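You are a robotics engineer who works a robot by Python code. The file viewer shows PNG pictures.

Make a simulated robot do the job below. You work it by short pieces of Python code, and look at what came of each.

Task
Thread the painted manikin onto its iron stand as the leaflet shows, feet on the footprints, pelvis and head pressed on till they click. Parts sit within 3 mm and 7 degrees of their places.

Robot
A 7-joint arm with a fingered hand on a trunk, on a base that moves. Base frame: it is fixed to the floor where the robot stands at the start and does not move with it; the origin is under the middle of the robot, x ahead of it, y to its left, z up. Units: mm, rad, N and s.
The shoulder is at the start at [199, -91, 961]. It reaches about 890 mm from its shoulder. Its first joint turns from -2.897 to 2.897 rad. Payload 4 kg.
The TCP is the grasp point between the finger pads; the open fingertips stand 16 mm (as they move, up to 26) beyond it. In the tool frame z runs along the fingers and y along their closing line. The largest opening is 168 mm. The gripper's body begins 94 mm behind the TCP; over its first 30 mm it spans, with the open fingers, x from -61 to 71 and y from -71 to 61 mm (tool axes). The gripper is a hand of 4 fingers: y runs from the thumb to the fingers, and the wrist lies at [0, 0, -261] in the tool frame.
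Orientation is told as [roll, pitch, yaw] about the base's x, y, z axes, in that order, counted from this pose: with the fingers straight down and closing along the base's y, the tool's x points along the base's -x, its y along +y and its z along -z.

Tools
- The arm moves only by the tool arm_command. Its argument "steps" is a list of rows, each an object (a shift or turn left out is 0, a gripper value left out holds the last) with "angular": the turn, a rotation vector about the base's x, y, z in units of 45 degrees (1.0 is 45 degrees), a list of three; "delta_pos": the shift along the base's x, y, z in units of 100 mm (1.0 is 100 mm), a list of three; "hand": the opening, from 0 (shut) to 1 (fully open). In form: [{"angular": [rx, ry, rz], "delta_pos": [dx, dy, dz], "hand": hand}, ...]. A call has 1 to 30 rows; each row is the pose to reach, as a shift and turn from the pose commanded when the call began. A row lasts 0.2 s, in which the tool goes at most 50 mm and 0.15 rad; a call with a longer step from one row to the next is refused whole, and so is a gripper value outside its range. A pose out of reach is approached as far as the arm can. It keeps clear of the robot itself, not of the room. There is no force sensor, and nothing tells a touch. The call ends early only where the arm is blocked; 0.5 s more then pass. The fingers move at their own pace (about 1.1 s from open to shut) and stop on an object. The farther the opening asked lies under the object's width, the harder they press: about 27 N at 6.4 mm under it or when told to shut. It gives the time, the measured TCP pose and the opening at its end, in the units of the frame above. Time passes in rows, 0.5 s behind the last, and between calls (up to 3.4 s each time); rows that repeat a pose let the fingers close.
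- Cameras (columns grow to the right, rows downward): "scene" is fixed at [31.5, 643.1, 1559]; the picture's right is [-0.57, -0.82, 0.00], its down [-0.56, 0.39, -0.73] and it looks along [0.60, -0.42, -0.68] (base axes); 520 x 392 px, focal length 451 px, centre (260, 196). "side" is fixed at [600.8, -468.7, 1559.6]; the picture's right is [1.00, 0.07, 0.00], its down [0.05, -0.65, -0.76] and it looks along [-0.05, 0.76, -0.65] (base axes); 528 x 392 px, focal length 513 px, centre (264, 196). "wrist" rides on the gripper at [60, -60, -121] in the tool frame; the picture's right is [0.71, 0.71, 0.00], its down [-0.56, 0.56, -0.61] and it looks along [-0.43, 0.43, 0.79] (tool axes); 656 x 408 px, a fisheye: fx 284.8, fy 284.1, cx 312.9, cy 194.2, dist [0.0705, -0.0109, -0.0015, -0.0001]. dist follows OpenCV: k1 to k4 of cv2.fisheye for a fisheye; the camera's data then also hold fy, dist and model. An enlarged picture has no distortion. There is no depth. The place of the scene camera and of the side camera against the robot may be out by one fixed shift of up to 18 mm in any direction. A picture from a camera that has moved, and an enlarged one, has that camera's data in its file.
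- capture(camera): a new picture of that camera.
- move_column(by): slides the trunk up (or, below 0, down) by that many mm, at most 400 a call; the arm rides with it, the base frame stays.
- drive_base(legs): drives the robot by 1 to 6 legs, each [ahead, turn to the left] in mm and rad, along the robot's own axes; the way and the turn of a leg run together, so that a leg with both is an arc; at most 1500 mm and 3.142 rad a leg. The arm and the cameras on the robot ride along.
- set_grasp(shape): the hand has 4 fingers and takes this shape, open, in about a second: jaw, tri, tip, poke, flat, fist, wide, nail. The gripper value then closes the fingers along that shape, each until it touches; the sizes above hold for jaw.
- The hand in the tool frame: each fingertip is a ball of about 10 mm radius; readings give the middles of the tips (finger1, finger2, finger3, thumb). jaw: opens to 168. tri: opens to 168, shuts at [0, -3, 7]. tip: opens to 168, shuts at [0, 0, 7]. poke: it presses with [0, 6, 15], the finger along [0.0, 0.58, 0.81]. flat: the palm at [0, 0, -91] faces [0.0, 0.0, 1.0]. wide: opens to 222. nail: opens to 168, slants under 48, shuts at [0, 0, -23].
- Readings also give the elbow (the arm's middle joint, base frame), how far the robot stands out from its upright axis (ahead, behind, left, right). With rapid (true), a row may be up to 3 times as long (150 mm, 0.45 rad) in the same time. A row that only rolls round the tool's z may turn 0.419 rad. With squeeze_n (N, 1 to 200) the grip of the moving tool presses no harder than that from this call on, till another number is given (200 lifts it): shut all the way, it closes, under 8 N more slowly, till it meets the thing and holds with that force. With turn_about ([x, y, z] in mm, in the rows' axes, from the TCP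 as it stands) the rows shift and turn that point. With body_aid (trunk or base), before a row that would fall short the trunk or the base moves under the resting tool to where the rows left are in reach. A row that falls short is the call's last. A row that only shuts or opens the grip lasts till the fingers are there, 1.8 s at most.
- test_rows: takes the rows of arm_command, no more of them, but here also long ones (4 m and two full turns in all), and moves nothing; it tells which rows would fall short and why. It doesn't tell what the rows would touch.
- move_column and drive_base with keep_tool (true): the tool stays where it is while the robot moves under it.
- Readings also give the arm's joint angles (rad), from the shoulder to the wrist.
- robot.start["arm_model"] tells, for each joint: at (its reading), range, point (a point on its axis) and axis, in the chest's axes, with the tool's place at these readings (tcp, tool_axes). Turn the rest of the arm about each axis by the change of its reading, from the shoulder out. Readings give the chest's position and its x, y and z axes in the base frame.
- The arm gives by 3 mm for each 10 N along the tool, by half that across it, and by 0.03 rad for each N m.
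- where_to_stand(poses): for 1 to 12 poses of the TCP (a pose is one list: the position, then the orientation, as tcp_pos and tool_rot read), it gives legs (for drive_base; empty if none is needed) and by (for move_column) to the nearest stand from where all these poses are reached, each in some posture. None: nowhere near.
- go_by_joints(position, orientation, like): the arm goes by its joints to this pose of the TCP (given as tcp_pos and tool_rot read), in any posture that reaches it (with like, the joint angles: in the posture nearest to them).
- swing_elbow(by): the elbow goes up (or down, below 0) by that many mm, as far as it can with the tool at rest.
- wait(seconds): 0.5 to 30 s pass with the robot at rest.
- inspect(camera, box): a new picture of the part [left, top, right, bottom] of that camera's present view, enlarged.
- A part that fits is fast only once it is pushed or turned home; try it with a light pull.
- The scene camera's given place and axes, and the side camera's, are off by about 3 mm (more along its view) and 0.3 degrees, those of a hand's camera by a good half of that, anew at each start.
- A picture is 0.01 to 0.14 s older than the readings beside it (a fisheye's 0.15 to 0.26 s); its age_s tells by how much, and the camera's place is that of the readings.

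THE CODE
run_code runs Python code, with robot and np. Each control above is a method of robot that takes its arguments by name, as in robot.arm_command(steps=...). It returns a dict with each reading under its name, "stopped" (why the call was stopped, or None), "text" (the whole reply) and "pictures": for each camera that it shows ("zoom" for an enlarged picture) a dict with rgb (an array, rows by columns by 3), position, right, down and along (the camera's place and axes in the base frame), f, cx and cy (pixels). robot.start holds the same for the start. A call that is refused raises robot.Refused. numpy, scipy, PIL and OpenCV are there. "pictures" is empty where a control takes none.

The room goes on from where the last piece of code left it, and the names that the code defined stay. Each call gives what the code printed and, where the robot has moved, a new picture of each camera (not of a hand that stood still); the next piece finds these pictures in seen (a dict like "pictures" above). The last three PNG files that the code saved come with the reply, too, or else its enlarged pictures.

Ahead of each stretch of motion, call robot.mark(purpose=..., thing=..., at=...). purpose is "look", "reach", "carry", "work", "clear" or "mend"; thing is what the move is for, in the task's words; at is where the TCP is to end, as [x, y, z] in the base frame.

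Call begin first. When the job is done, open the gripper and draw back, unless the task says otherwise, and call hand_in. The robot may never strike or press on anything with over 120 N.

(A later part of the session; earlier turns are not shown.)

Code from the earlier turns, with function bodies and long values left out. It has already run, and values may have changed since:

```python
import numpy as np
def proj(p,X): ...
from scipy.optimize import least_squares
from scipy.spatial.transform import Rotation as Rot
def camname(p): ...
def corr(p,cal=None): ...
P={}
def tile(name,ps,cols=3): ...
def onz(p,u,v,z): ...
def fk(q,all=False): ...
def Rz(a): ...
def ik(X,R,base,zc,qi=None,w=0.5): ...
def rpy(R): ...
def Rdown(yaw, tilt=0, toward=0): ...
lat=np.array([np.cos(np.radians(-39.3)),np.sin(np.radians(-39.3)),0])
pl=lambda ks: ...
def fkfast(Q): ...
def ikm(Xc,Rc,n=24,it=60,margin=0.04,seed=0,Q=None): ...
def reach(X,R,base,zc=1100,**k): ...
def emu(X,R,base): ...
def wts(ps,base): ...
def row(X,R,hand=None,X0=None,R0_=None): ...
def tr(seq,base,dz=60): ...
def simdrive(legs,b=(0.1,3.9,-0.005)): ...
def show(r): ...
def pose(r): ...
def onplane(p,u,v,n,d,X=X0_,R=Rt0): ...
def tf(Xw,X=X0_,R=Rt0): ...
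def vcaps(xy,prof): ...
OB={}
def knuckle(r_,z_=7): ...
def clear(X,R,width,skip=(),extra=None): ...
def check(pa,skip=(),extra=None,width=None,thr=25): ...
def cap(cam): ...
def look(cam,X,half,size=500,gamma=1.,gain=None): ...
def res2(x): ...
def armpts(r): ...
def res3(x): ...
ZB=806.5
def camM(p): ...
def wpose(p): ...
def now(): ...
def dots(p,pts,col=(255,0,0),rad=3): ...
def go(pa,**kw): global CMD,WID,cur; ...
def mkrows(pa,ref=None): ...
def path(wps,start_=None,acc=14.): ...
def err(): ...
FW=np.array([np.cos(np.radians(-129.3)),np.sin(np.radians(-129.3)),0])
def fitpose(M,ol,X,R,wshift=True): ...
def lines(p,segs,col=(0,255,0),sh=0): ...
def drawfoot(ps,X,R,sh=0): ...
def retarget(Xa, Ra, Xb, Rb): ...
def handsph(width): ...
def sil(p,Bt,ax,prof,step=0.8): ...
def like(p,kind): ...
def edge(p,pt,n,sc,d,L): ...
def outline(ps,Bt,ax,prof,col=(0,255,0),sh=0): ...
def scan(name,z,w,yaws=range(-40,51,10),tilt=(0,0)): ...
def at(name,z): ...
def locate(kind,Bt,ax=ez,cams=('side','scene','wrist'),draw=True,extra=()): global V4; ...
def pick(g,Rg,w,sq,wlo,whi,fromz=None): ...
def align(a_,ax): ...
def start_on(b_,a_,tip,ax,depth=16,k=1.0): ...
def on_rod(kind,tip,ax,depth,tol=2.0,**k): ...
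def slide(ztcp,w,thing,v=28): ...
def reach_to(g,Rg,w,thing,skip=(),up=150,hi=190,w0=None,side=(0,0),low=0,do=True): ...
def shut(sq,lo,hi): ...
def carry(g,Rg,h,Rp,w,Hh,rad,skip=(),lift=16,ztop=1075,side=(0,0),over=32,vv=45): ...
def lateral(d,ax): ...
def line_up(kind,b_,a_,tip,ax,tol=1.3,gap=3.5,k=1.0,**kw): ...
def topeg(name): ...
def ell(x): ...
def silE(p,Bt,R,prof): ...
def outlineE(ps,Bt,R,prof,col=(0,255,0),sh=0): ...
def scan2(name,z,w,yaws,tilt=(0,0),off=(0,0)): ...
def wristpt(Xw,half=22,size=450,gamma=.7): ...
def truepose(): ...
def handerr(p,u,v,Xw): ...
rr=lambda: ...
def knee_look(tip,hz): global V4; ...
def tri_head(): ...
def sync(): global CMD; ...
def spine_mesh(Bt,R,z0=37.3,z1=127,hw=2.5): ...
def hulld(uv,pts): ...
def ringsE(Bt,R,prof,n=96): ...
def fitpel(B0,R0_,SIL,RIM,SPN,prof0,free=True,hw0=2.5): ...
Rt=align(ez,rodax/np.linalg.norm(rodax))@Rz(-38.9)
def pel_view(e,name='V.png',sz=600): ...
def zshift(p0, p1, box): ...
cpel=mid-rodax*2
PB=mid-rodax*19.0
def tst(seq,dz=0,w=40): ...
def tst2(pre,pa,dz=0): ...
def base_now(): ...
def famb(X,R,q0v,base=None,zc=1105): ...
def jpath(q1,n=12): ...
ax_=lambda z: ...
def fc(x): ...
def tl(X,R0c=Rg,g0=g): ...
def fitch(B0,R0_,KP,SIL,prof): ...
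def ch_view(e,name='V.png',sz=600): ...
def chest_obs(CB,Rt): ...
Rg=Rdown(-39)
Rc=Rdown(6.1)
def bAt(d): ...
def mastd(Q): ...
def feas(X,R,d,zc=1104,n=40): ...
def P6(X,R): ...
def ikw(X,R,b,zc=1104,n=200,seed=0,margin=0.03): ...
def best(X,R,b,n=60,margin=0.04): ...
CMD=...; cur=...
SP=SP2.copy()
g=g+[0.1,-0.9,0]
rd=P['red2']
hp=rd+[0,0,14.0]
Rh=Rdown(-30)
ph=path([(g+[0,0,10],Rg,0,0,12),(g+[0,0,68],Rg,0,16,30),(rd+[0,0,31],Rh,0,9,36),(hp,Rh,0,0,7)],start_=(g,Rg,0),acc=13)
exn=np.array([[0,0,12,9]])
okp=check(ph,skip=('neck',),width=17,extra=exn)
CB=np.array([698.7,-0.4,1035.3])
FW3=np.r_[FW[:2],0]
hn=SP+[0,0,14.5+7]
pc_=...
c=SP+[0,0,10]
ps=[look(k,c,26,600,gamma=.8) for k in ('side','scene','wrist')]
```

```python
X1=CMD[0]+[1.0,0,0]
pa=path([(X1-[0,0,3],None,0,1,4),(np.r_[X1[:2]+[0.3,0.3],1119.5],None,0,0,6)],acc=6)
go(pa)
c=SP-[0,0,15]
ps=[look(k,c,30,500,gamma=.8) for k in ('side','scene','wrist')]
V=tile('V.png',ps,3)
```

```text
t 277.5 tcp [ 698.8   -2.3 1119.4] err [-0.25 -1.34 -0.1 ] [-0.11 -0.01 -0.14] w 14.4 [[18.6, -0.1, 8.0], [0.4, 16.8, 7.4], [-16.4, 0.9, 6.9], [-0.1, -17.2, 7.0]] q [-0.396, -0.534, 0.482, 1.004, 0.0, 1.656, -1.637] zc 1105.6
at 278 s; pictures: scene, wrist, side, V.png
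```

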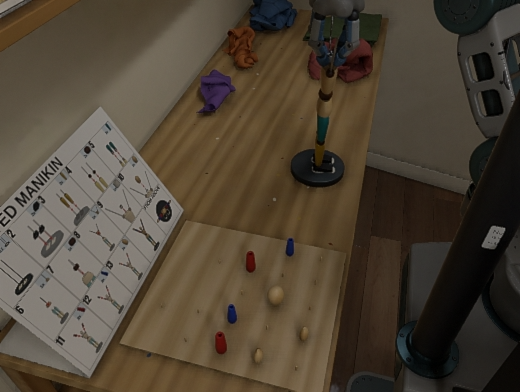

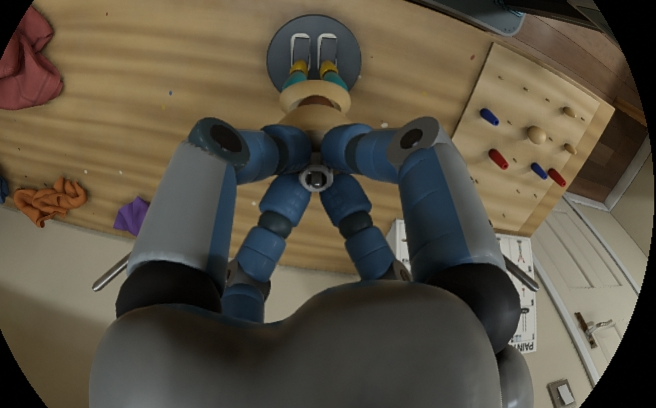

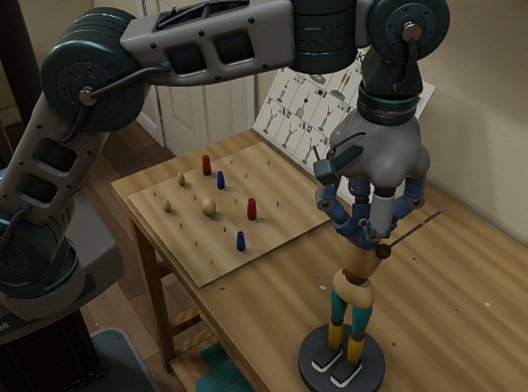

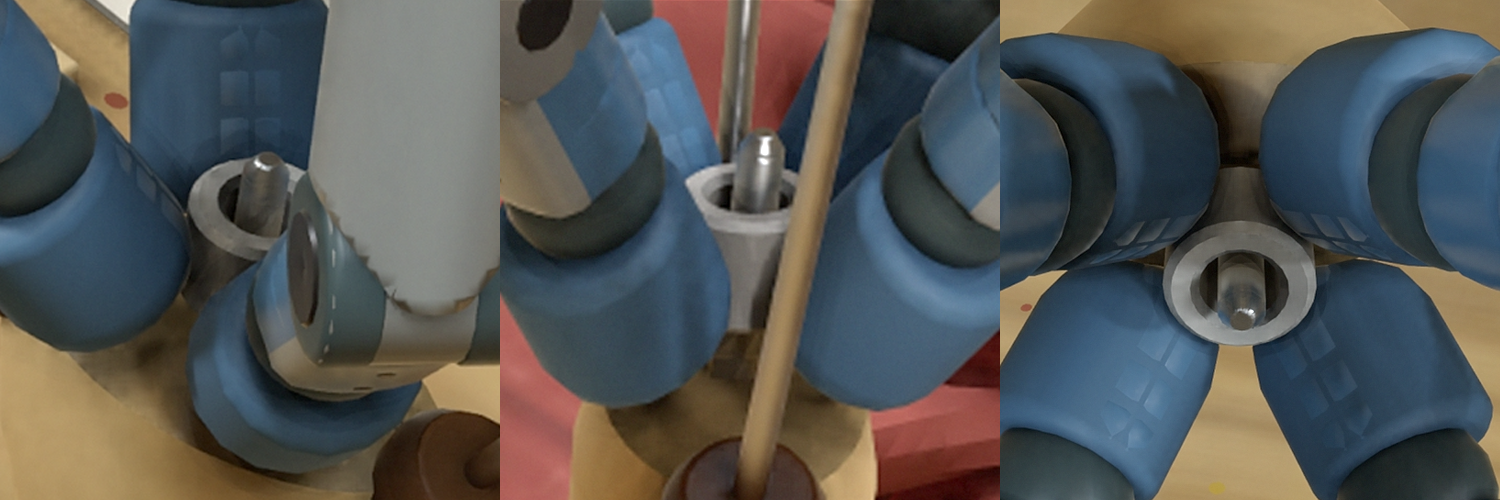

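```python
robot.mark(purpose='clear',thing='neck ring',at=[float(v) for v in SP+[0,0,34]-lat*150])
go([(CMD[0],CMD[1],34)],squeeze_n=10)
hdp=at('head',ZB+21)
ps=[look('scene',hdp,28,700),look('side',hdp,28,700)]
V=tile('V.png',ps,2)
W=tile('W.png',[look(k,SP-[0,0,18],30,500,gamma=.8) for k in ('side','scene','wrist')],3)
```

```text
t 278.7 tcp [ 698.7   -2.2 1119.5] err [-0.35 -1.24  0.  ] [-0.11 -0.01 -0.14] w 32.8 [[25.4, 0.2, 7.1], [-0.3, 26.7, 6.8], [-26.7, -0.5, 6.9], [1.0, -27.1, 7.1]] q [-0.396, -0.534, 0.482, 1.004, 0.002, 1.656, -1.639] zc 1105.6
at 279 s; pictures: scene, wrist, side, V.png, W.png
```

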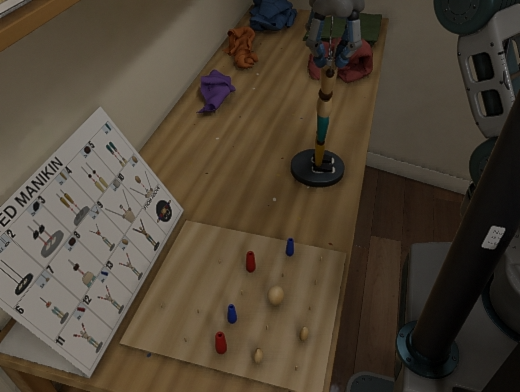

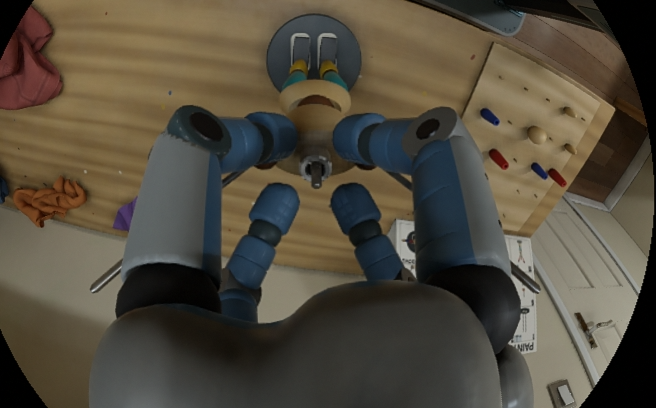

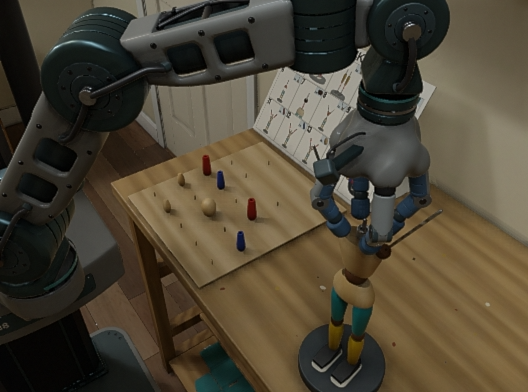

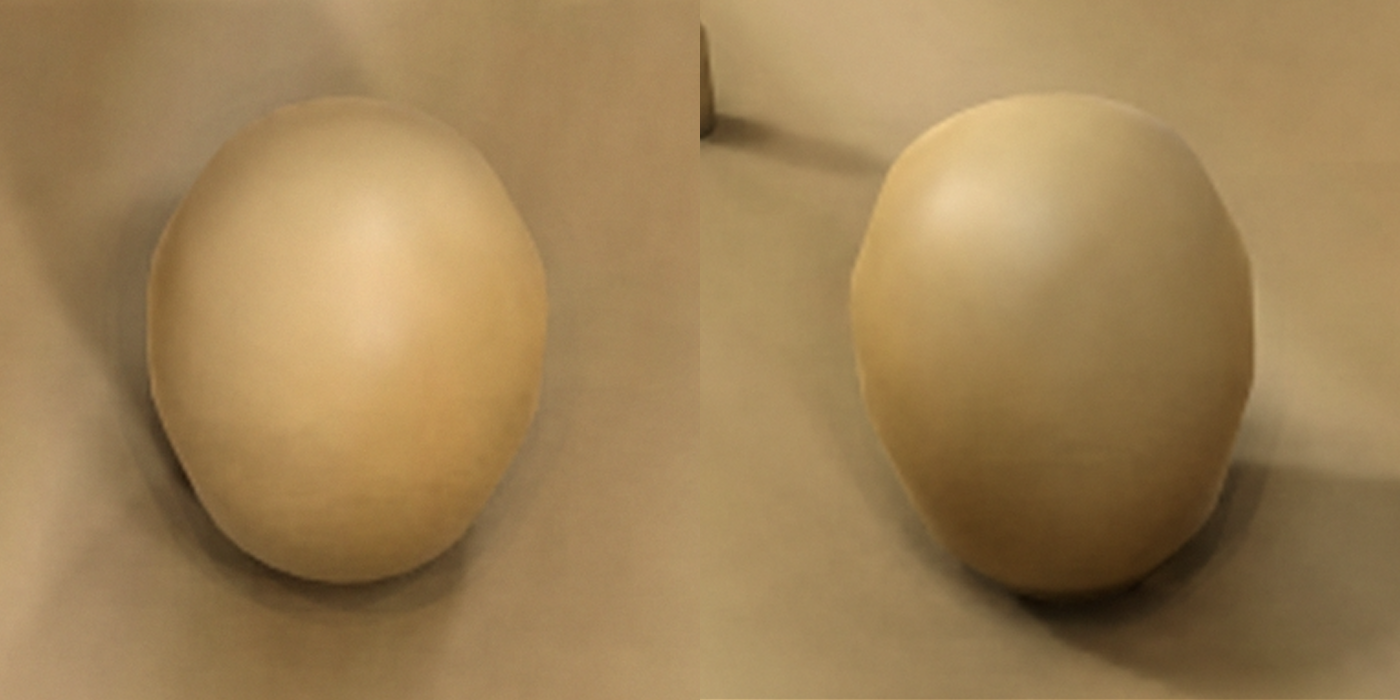

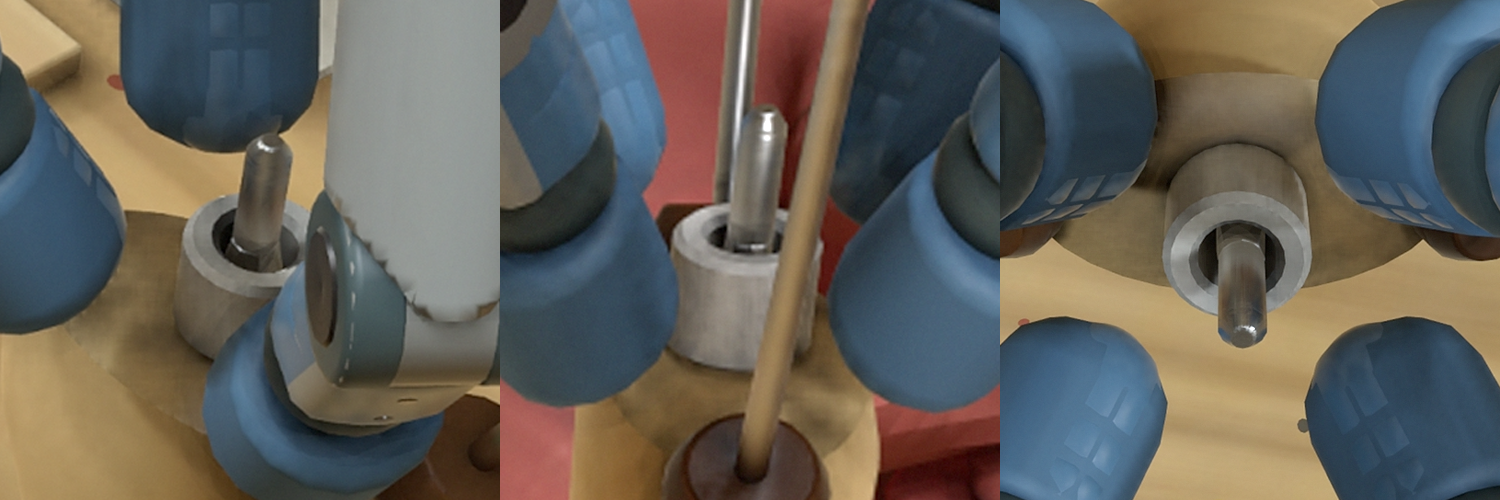

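```python
SILh=[(V[0],[(345,96),(290,104),(245,132),(205,175),(175,215),(152,260),(147,320),(152,385),(180,460),(215,525),(250,558),(300,578),(345,583),(400,573),(440,555),(470,525),(505,468),(535,405),(547,335),(545,280),(520,220),(485,160),(445,125),(400,103)]),
(V[1],[(1055,92),(990,101),(935,127),(895,162),(870,222),(852,278),(851,320),(862,390),(890,460),(925,525),(965,567),(1020,593),(1070,597),(1130,585),(1180,552),(1215,510),(1238,435),(1255,370),(1255,300),(1247,255),(1215,190),(1185,137),(1130,105)])]
h0=np.array([0,6,17,27,39,43.]);r0_=np.array([7,11.5,15.5,15.8,11.5,5.])
def fh(x):
    pr=[(h,r,r) for h,r in zip(np.r_[0,x[2:7]],x[7:13])];fh.pr=pr
    return np.concatenate([hulld(proj(corr(p),ringsE(np.r_[x[:2],ZB],np.eye(3),pr)),pts)/12.5 for p,pts in SILh]+[(x[2:7]-h0[1:])*.03,(x[7:]-r0_)*.03])
s=least_squares(fh,np.r_[432.4,334.4,h0[1:],r0_]);fh(s.x);print(s.x[:2],np.round(fh.pr,1).tolist(),np.sqrt((s.fun**2).mean()))
PHD=fh.pr;P['head']=np.r_[s.x[:2],ZB+PHD[-1][0]]
scan2('head',ZB+30,46,range(-40,31,10))
```

```text
[432.87 334.52] [[0.0, 7.0, 7.0], [6.1, 12.2, 12.2], [18.1, 15.6, 15.6], [27.0, 16.1, 16.1], [37.2, 12.6, 12.6], [43.0, 5.0, 5.0]] 0.11246039639824124
-40 [('peg1', 16), ('peg2', 16), ('p_yel2', 20)]
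-30 [('peg1', 19), ('peg2', 19), ('p_yel2', 24)]
-20 [('red2', 23), ('blue1', 24), ('peg1', 24)]
-10 [('red2', 18), ('blue1', 21), ('hand2', 29)]
0 [('red2', 17), ('blue1', 22), ('hand2', 28)]
10 [('red2', 20), ('peg2', 23), ('peg1', 24)]
20 [('peg2', 19), ('peg1', 19), ('p_yel2', 23)]
30 [('peg2', 15), ('peg1', 16), ('p_yel2', 20)]
at 279 s; pictures: none, as the robot has not moved
```

```python
OB['neck']=[(SP-[0,0,25],SP-[0,0,21],9.5)];OB['p_neck']=[]
OB.pop('p_neck')
g=at('head',ZB+31.7);Rg=Rdown(-12)
A0=np.r_[SP[:2]+[0.5,0.3],1160]
pa=path([(A0,Rc,52,14,30),(A0-lat*170,Rc,50,35,40),(np.r_[g[:2]+[12,-18],1020],Rg,46,110,45),(g+[0,0,30],Rg,46,8,30),(g,Rg,46,0,12)])
ok=check(pa,skip=('head',))
if ok:
    robot.mark(purpose='reach',thing='head',at=[float(v) for v in g]);go(pa,squeeze_n=10)
    ps=[look(k,at('head',ZB+22),40,500) for k in ('side','scene','wrist')]
    outlineE(ps,at('head',ZB),np.eye(3),PHD)
    V=tile('V.png',ps,3)
    ps=[look(c,SP,14,400) for c in ('side','scene')]
    for p in ps: dots(p,[SP],(255,0,255))
    W=tile('W.png',ps,2)
```

```text
22 rows; clearances {'neck': (np.float64(11.2), 0), 'chest': (np.float64(11.6), 0), 'arms': (np.float64(12.2), 3), 'board': (np.float64(12.2), 21), 'spine': (np.float64(13.4), 0), 'red2': (np.float64(19.4), 21), 'blue1': (np.float64(22.1), 21)}
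every row is in reach
t 283.6 tcp [434.1 334.  838.2] err [ 1.23 -0.52  0.  ] [ 0.03 -0.12  0.2 ] w 46.3 [[33.5, 0.1, 6.7], [0.8, 32.7, 5.6], [-32.2, -0.5, 7.4], [0.0, -32.7, 6.6]] q [-0.803, -1.178, 0.447, 2.152, 0.002, 0.541, -0.276] zc 1105.6
at 284 s; pictures: scene, wrist, side, V.png, W.png
```

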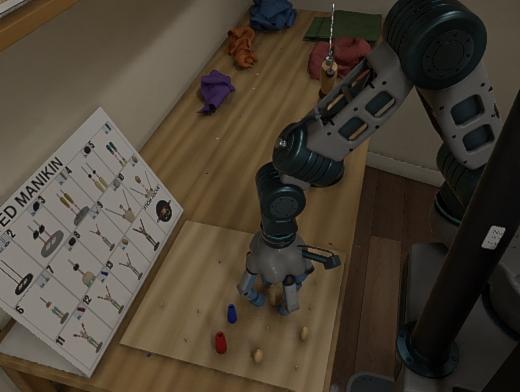

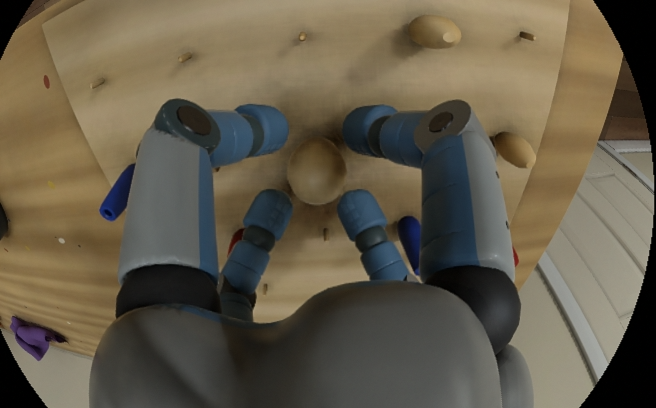

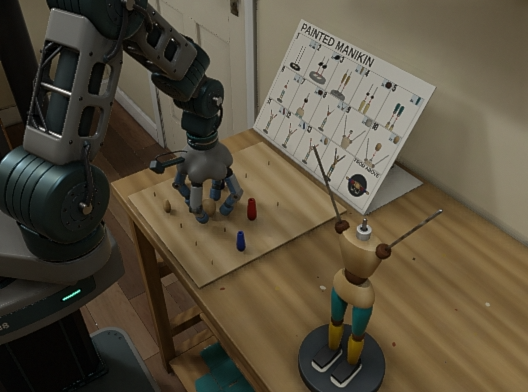

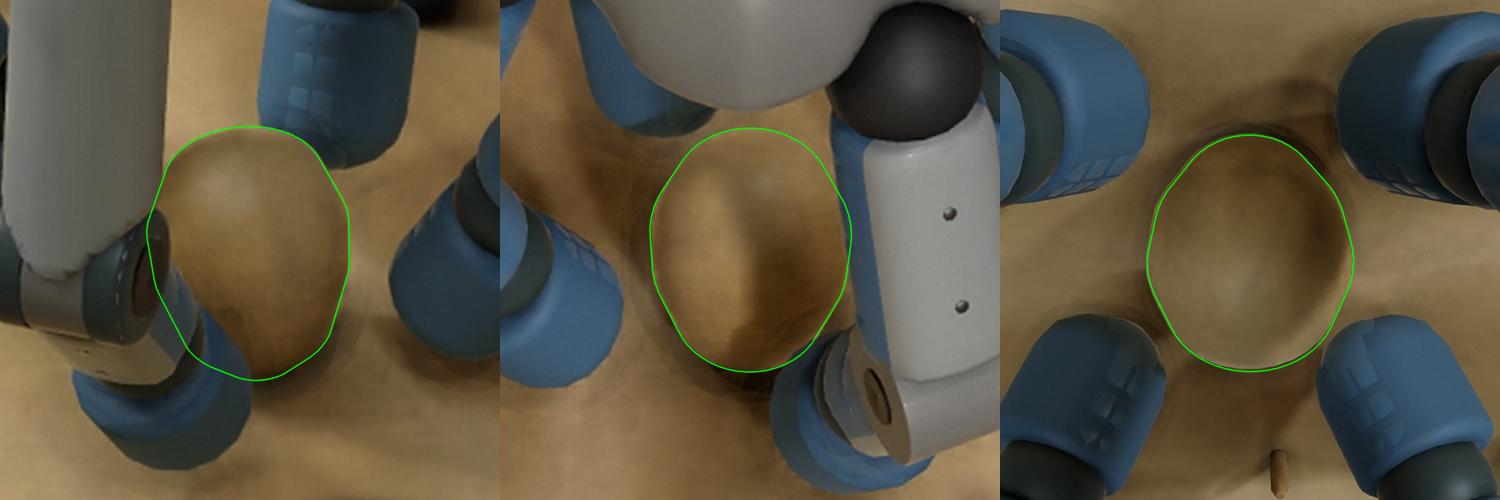

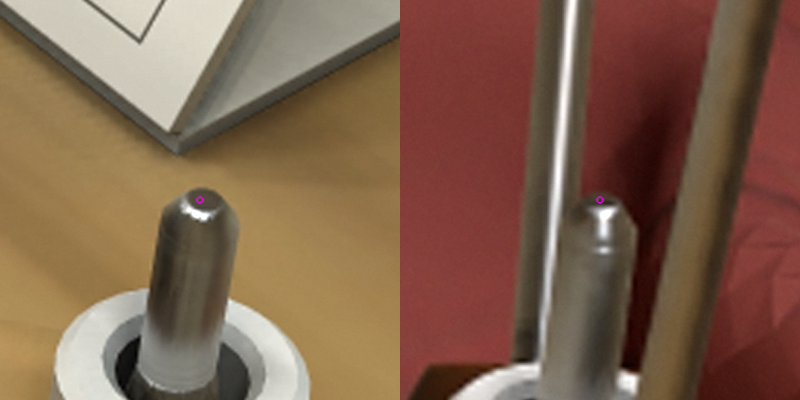

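```python
exh=np.array([[0,0,7,16],[0,0,19,12.5]])
hn=SP+[0,0,31.7+6.5]
pc_=path([(g+[0,0,16],Rg,0,0,10),([455,280,1060],Rg,0,110,40),(SP+FW3*100-lat*100+[0,0,48],Rc,0,70,38),(SP+FW3*70+[0,0,50],Rc,0,38,30),(SP+[0,0,50],Rc,0,10,24),(hn,Rc,0,0,10)],acc=10)
ok=check(pc_,skip=('head',),width=30,extra=exh,thr=35)
if ok:
    okg=shut(3,24,36);print(rr())
    if okg:
        robot.mark(purpose='carry',thing='head',at=[float(v) for v in SP+[0,0,16]])
        go(pc_);print(rr())
        c=SP+[0,0,24]
        ps=[look(k,c,32,600,gamma=.8) for k in ('side','scene','wrist')]
        outlineE(ps,SP+[0,0,6.5],np.eye(3),PHD)
        for p in ps: dots(p,[SP],(255,0,255))
        V=tile('V.png',ps,3)
```

```text
25 rows; clearances {'spine': (np.float64(5.5), 24), 'board': (np.float64(6.4), 0), 'neck': (np.float64(18.2), 24), 'arms': (np.float64(21.1), 16), 'red2': (np.float64(26.5), 0), 'blue1': (np.float64(29.6), 0), 'chest': (np.float64(30.7), 24), 'peg1': (np.float64(33.9), 0), 'peg2': (np.float64(34.1), 0)}
every row is in reach
t 284.9 tcp [434.2 334.2 837.9] err [ 1.33 -0.32 -0.3 ] [ 0.03 -0.12  0.2 ] w 27.9 [[24.8, -0.4, 6.5], [-0.2, 25.3, 5.5], [-23.5, -0.5, 5.7], [-0.1, -22.1, 7.6]] q [-0.803, -1.178, 0.449, 2.152, 0.002, 0.539, -0.276] zc 1105.6
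23.927390222110123
t 290.5 tcp [ 698.1    0.1 1164.5] err [ 0.35  1.36 -1.2 ] [-0.11 -0.01 -0.2 ] w 27.5 [[22.7, 0.4, 7.4], [-0.2, 25.3, 5.5], [-23.5, -0.5, 5.7], [-0.1, -22.1, 7.6]] q [-0.459, -0.452, 0.531, 0.763, -0.005, 1.85, -1.649] zc 1105.6
23.402464811825343
at 290 s; pictures: scene, wrist, side, V.png
```

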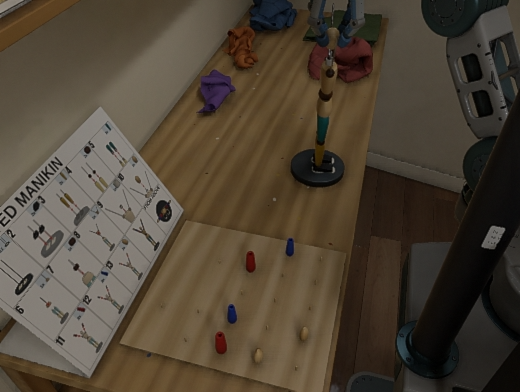

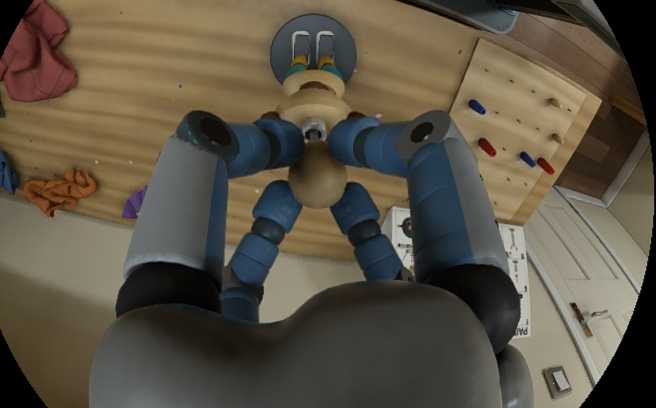

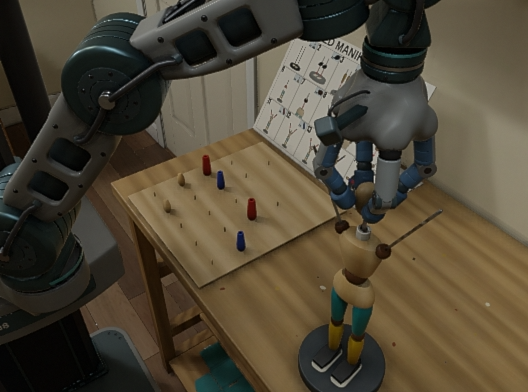

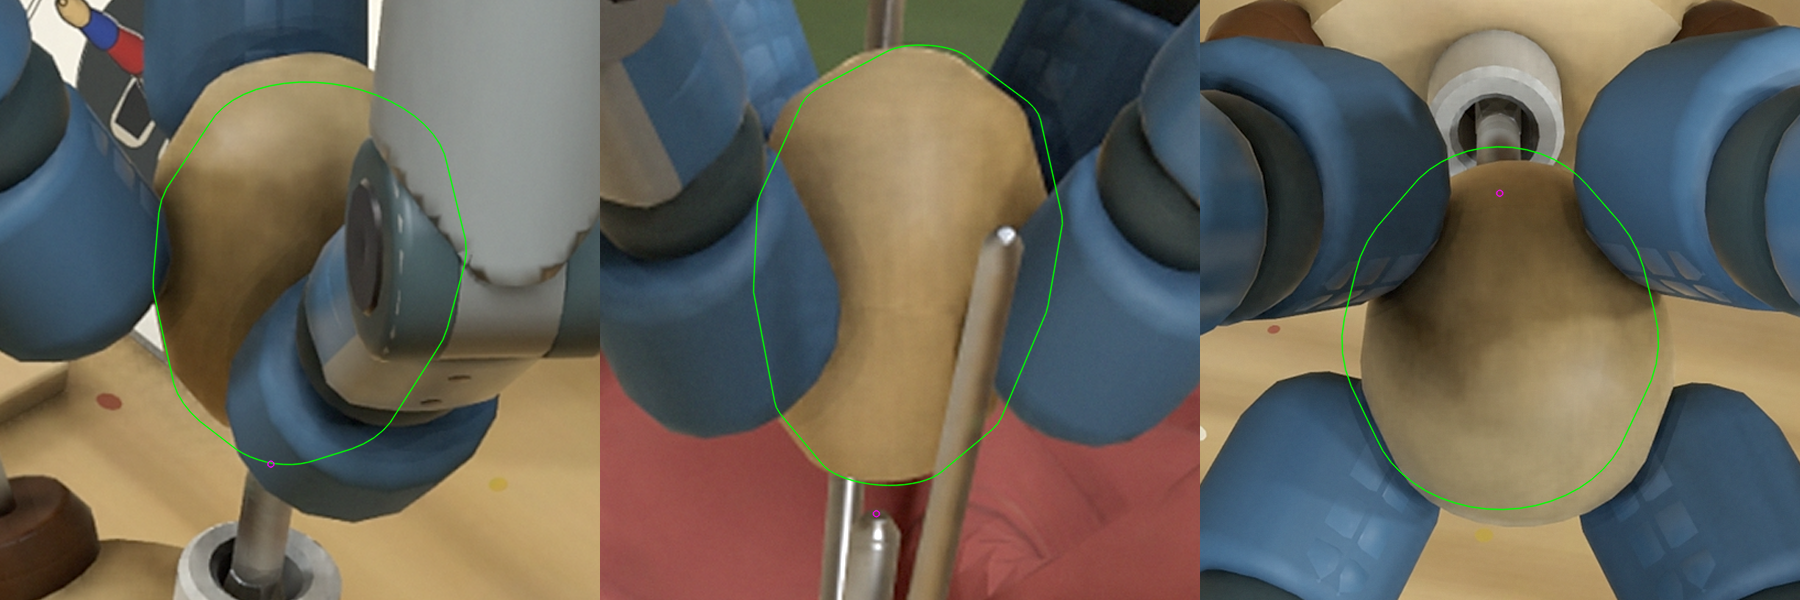

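```python
def fitsil(B0,SIL,prof,R0_=np.eye(3),wt=0.03):
    def f(x):
        R=Rot.from_rotvec(np.radians([x[3],x[4],0])).as_matrix()@R0_;Bt=B0+x[:3];r=[x[5:8]*.25,x[3:5]*wt]
        for p,pts in SIL:
            q=corr(p);sh=x[5:8] if camname(p)=='wrist' else 0;sc=p['f']/((Bt-q['position'])@q['along'])
            r.append(hulld(proj(q,ringsE(Bt-sh,R,prof)),pts)/sc)
        return np.concatenate(r)
    s=least_squares(f,np.zeros(8));R=Rot.from_rotvec(np.radians([s.x[3],s.x[4],0])).as_matrix()@R0_
    print('bottom',B0+s.x[:3],'rot',s.x[3:5],'wshift',s.x[5:8],'rms',np.sqrt((s.fun[5:]**2).mean()))
    return B0+s.x[:3],R[:,2]
SILh=[(V[0],[(320,52),(270,55),(220,75),(175,135),(155,180),(157,320),(165,355),(185,385),(225,425),(365,63)]),
(V[1],[(900,47),(870,51),(830,75),(790,103),(772,150),(960,57),(1000,85),(1025,115),(1047,190),(785,418),(825,468),(870,480),(930,475),(995,405)]),
(V[2],[(1510,160),(1470,166),(1560,168),(1368,305),(1360,360),(1375,420),(1440,500),(1480,520),(1530,525),(1580,516),(1630,470),(1665,400),(1673,345)])]
b_,a_=fitsil(SP+[0,0,6.5],SILh,PHD);print(b_-SP,b_-pose(cur)[0])
```

```text
bottom [ 697.03    0.37 1135.46] rot [-2.46 -0.73] wshift [-0.67  0.46  0.89] rms 0.287710037366132
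[-0.72  1.63  7.96] [ -1.07   0.27 -29.04]
at 290 s; pictures: none, as the robot has not moved
```

```python
spax=np.array([-0.008,-0.008,1.]);spax/=np.linalg.norm(spax)
start_on(b_,a_,SP,spax,depth=11,k=0.7);print(rr())
def hd_view(e,name='V.png',sz=600):
    ps=[look(k,e+[0,0,14],36,sz,gamma=.8) for k in ('side','scene','wrist')]
    outlineE(ps,e,np.eye(3),PHD);return tile(name,ps,3)
V=hd_view(SP-spax*11)
```

```text
t 292.1 tcp [ 698.5   -4.2 1146.5] err [-0.16 -0.33 -0.17] [-0.    0.14  0.01] w 27.5 [[22.7, 0.4, 7.4], [-0.2, 25.3, 5.5], [-23.5, -0.5, 5.7], [-0.1, -22.1, 7.6]] q [-0.401, -0.529, 0.529, 0.834, 0.175, 1.785, -1.81] zc 1105.6
23.402464811825343
at 292 s; pictures: scene, wrist, side, V.png
```

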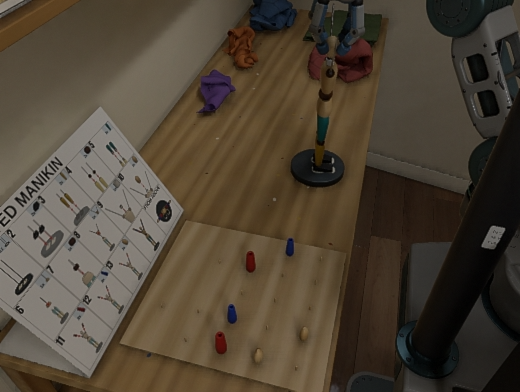

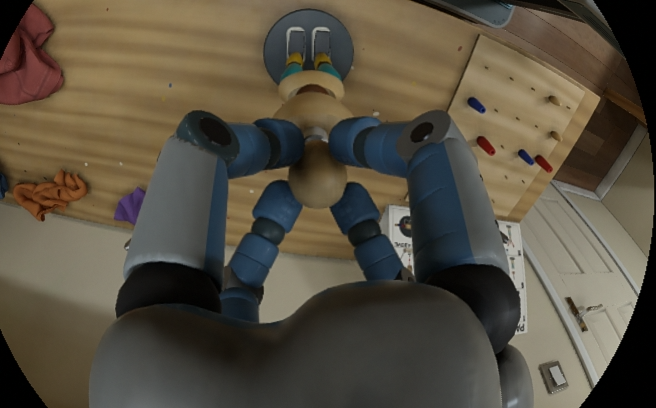

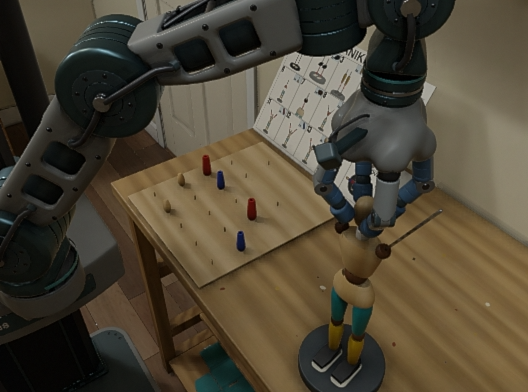

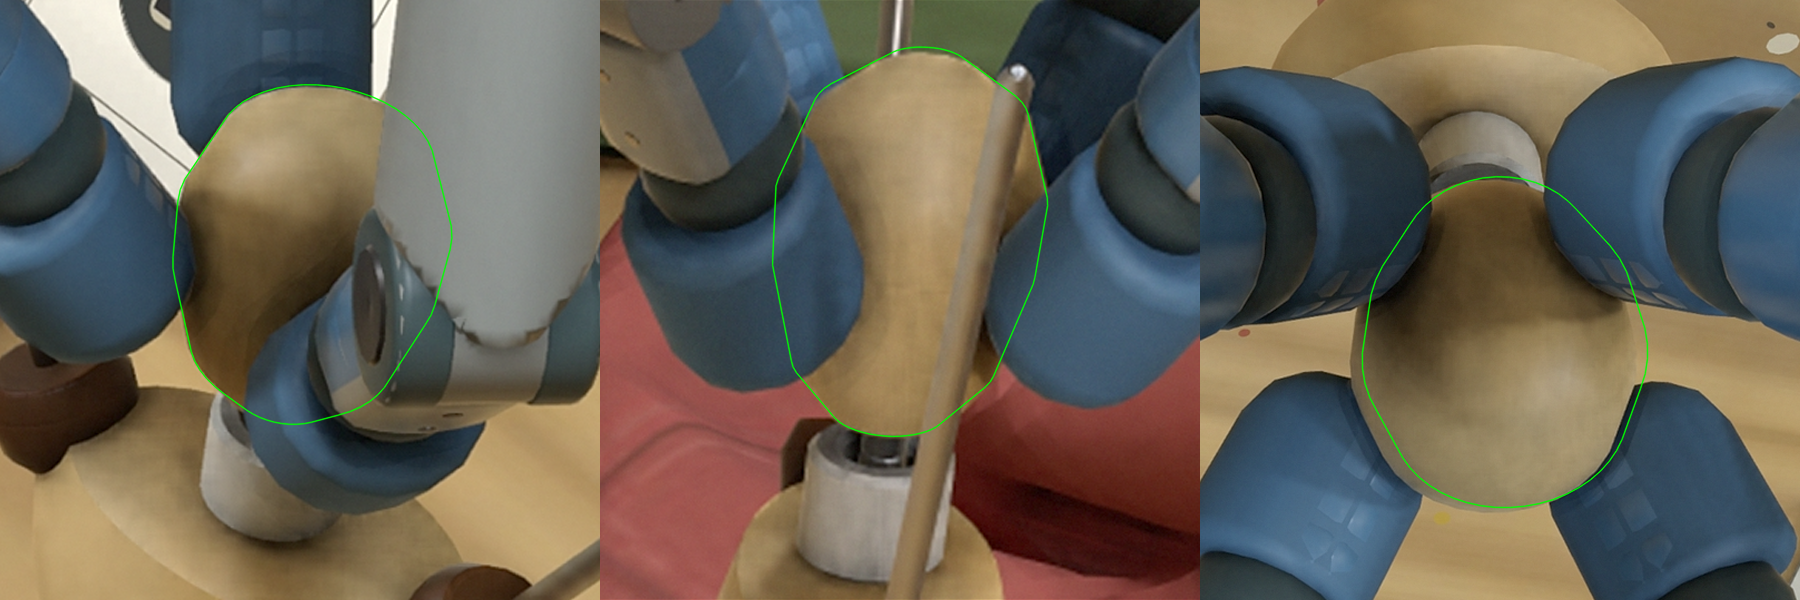

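```python
robot.mark(purpose='work',thing='head',at=[float(v) for v in CMD[0]-spax*5])
XH=CMD[0].copy();hc_=SP+[0,0,2]
def snap(): return look('scene',hc_,36,720,gamma=.8),look('scene',cpel,45,900),look('scene',np.array([700,0,815.]),75,900)
def cmp(a,b):
    return 'head',zshift(a[0],b[0],(300,50,440,110)),'pelvis',zshift(a[1],b[1],(300,680,620,800)),'stand',zshift(a[2],b[2],(150,450,750,780))
S0=snap();SS=[S0]
for dz in (4.0,12.0):
    go(path([(XH-spax*dz,None,0,0,2.5)],acc=4),squeeze_n=12);SS.append(snap());print(dz,rr(),cmp(S0,SS[-1]))
V=tile('V.png',[s[0] for s in SS],3)
```

```text
t 293.0 tcp [ 697.5   -2.8 1142.9] err [-1.19  1.04  0.23] [0.   0.09 0.13] w 27.5 [[22.0, -0.5, 6.2], [-0.1, 22.7, 6.0], [-22.1, 0.6, 6.0], [0.1, -21.2, 6.2]] q [-0.391, -0.548, 0.525, 0.857, 0.19, 1.766, -1.819] zc 1105.6
4.0 22.003570122934626 ('head', (-8, 39, 0.94), 'pelvis', (-1, 1, 1.0), 'stand', (0, 0, 1.0))
t 294.9 tcp [ 698.2   -3.2 1140.3] err [-0.55  0.58  5.63] [ 0.22 -0.29  0.01] w 27.6 [[21.4, -0.4, 6.2], [-0.1, 22.7, 6.0], [-22.1, 0.6, 6.0], [0.3, -20.5, 6.0]] q [-0.38, -0.562, 0.525, 0.866, 0.215, 1.752, -1.838] zc 1105.7
12.0 21.678574138765303 ('head', (-9, 50, 0.84), 'pelvis', (-2, 1, 1.0), 'stand', (0, 0, 1.0))
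at 295 s; pictures: scene, wrist, side
```

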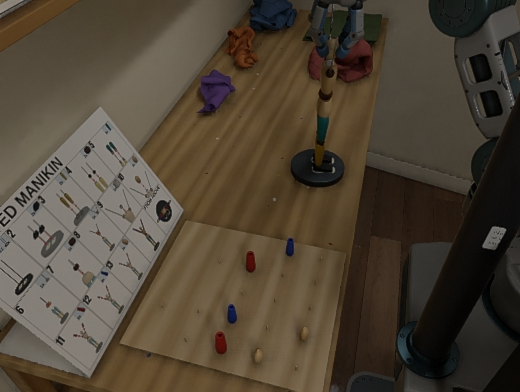

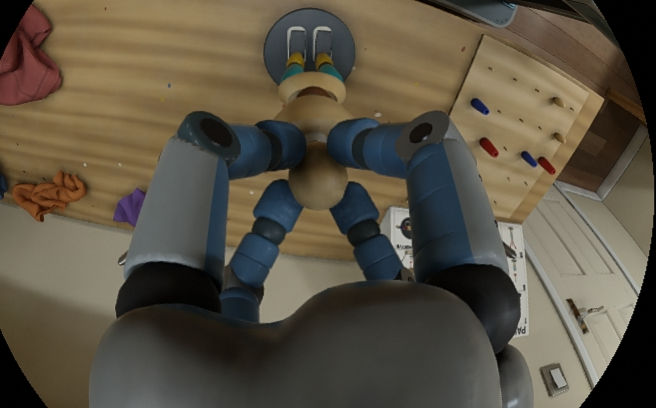

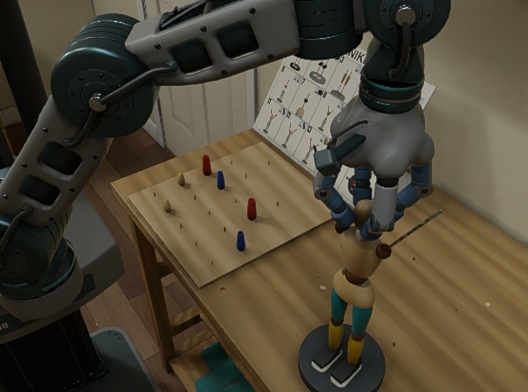

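```python
Sn=snap()
print('now vs last',cmp(SS[-1],Sn),'vs prev',cmp(SS[-2],Sn))
V=tile('V2.png',[s[0] for s in SS[:2]]+[Sn[0]],3)
W=hd_view(SP-spax*16.5,'W2.png')
```

```text
now vs last ('head', (0, 0, 1.0), 'pelvis', (0, 0, 1.0), 'stand', (0, 0, 1.0)) vs prev ('head', (-1, 14, 0.93), 'pelvis', (-1, 0, 1.0), 'stand', (0, 0, 1.0))
at 295 s; pictures: W2.png
```

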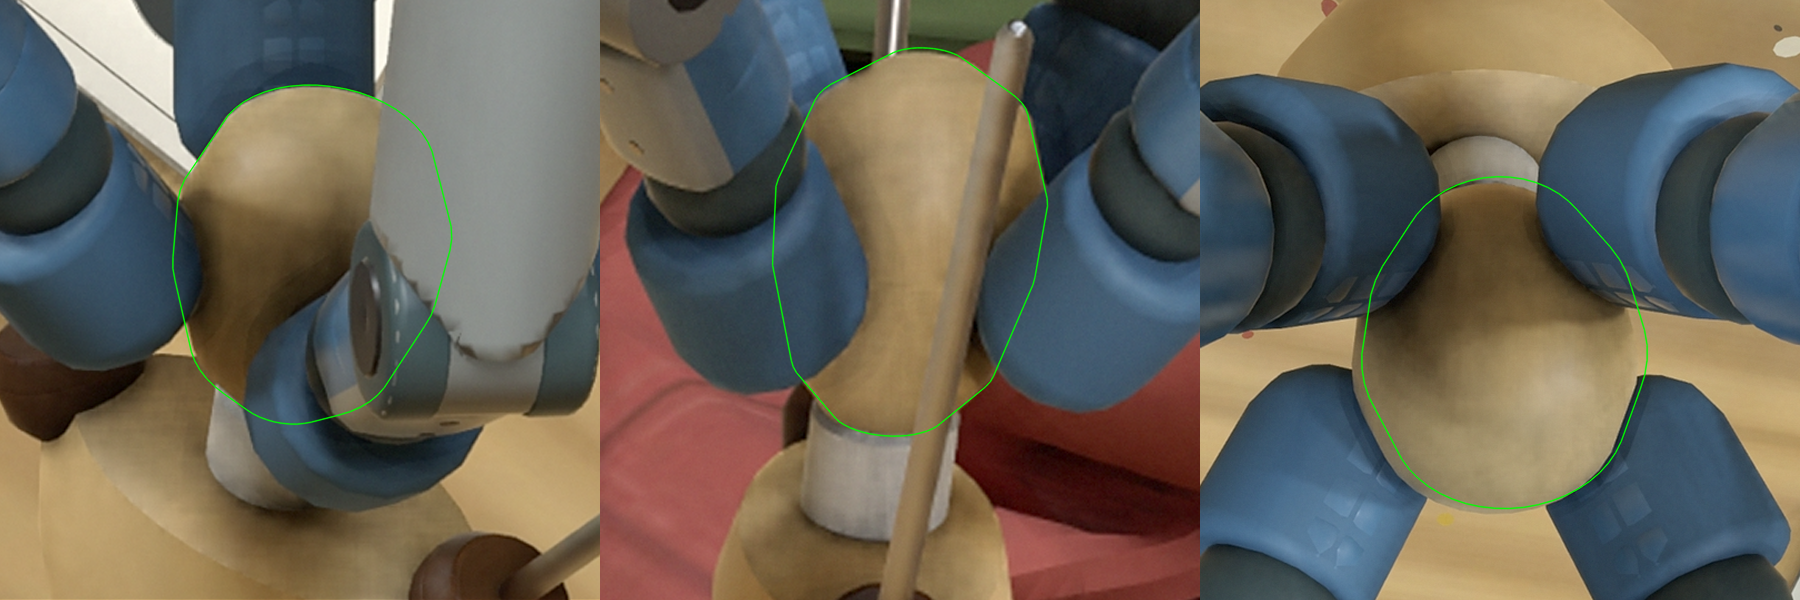

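```python
Sa=snap()
go(path([(XH-spax*18,None,0,0,2.5)],acc=4),squeeze_n=18);Sb=snap();print(rr(),cmp(Sa,Sb))
W=hd_view(SP-spax*16.5,'W2.png')
```

```text
t 295.8 tcp [ 698.5   -4.2 1139.9] err [-0.3  -0.47 11.23] [ 0.2  -0.7  -0.04] w 27.9 [[21.4, -0.4, 6.2], [-0.1, 22.7, 6.0], [-22.1, 0.6, 6.0], [0.3, -20.5, 6.0]] q [-0.368, -0.579, 0.524, 0.874, 0.239, 1.74, -1.857] zc 1105.8
21.678574138765303 ('head', (7, 1, 0.99), 'pelvis', (0, 0, 1.0), 'stand', (0, 0, 1.0))
at 296 s; pictures: scene, wrist, side, W2.png
```

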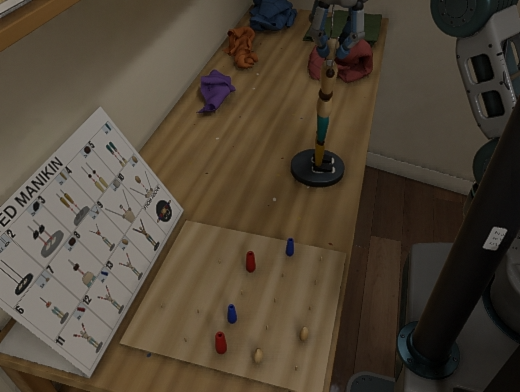

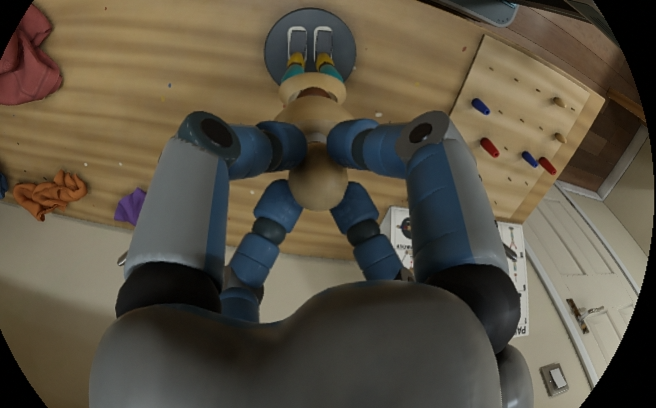

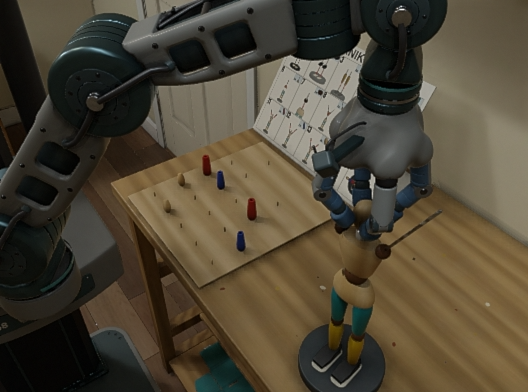

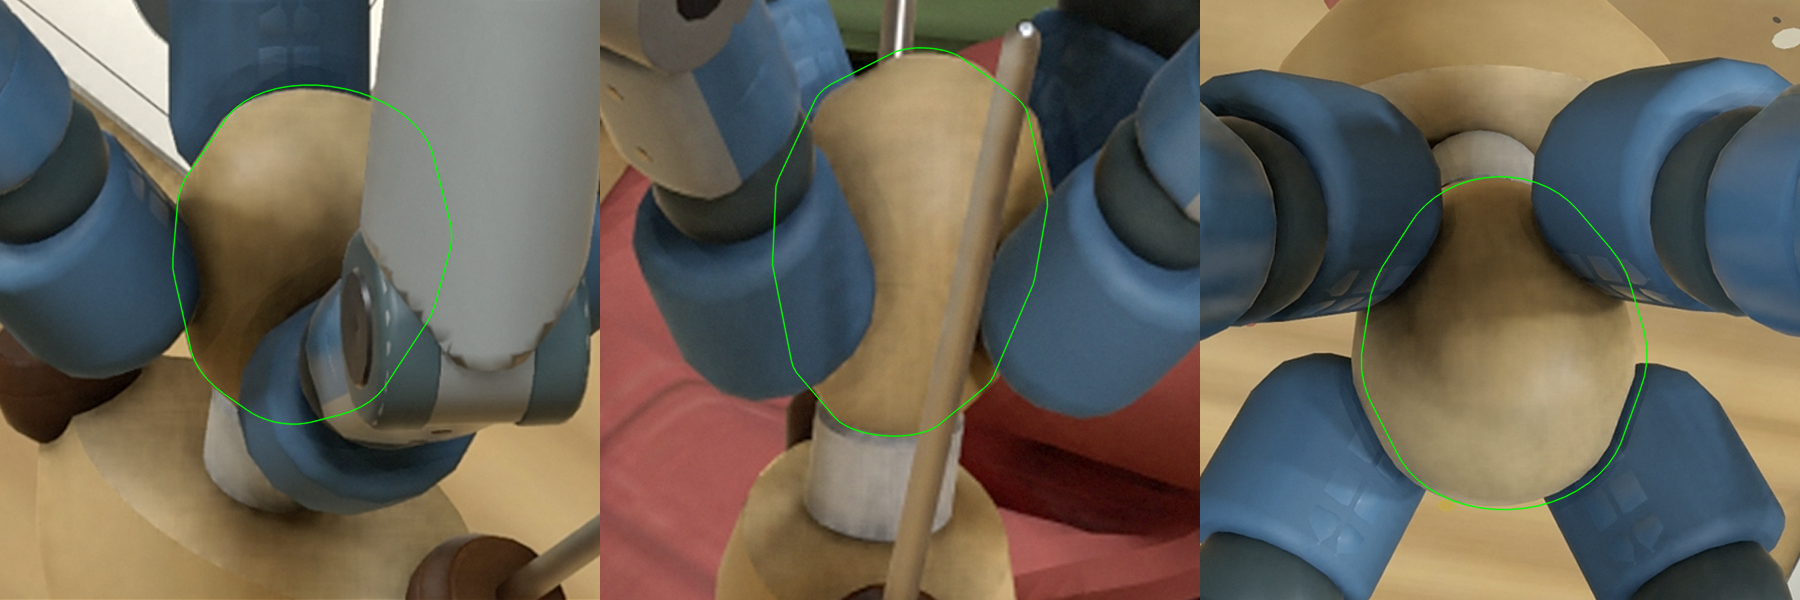

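```python
go(path([(XH-spax*3.3,None,0,0,5)],acc=5),squeeze_n=12);Sc=snap();print(rr(),cmp(Sb,Sc))
W=hd_view(SP-spax*16.5,'W2.png')
X=tile('X2.png',[Sb[1],Sc[1]],2)
```

```text
t 297.0 tcp [ 699.2   -3.1 1143.9] err [0.52 0.75 0.53] [0.12 0.1  0.07] w 28.1 [[21.4, -0.4, 6.2], [-0.1, 22.7, 6.0], [-22.1, 0.6, 6.0], [0.3, -20.5, 6.0]] q [-0.396, -0.538, 0.534, 0.843, 0.19, 1.773, -1.824] zc 1106.0
21.678574138765303 ('head', (-10, -25, 0.9), 'pelvis', (0, -21, 0.96), 'stand', (0, 0, 1.0))
at 297 s; pictures: scene, wrist, side, W2.png, X2.png
```

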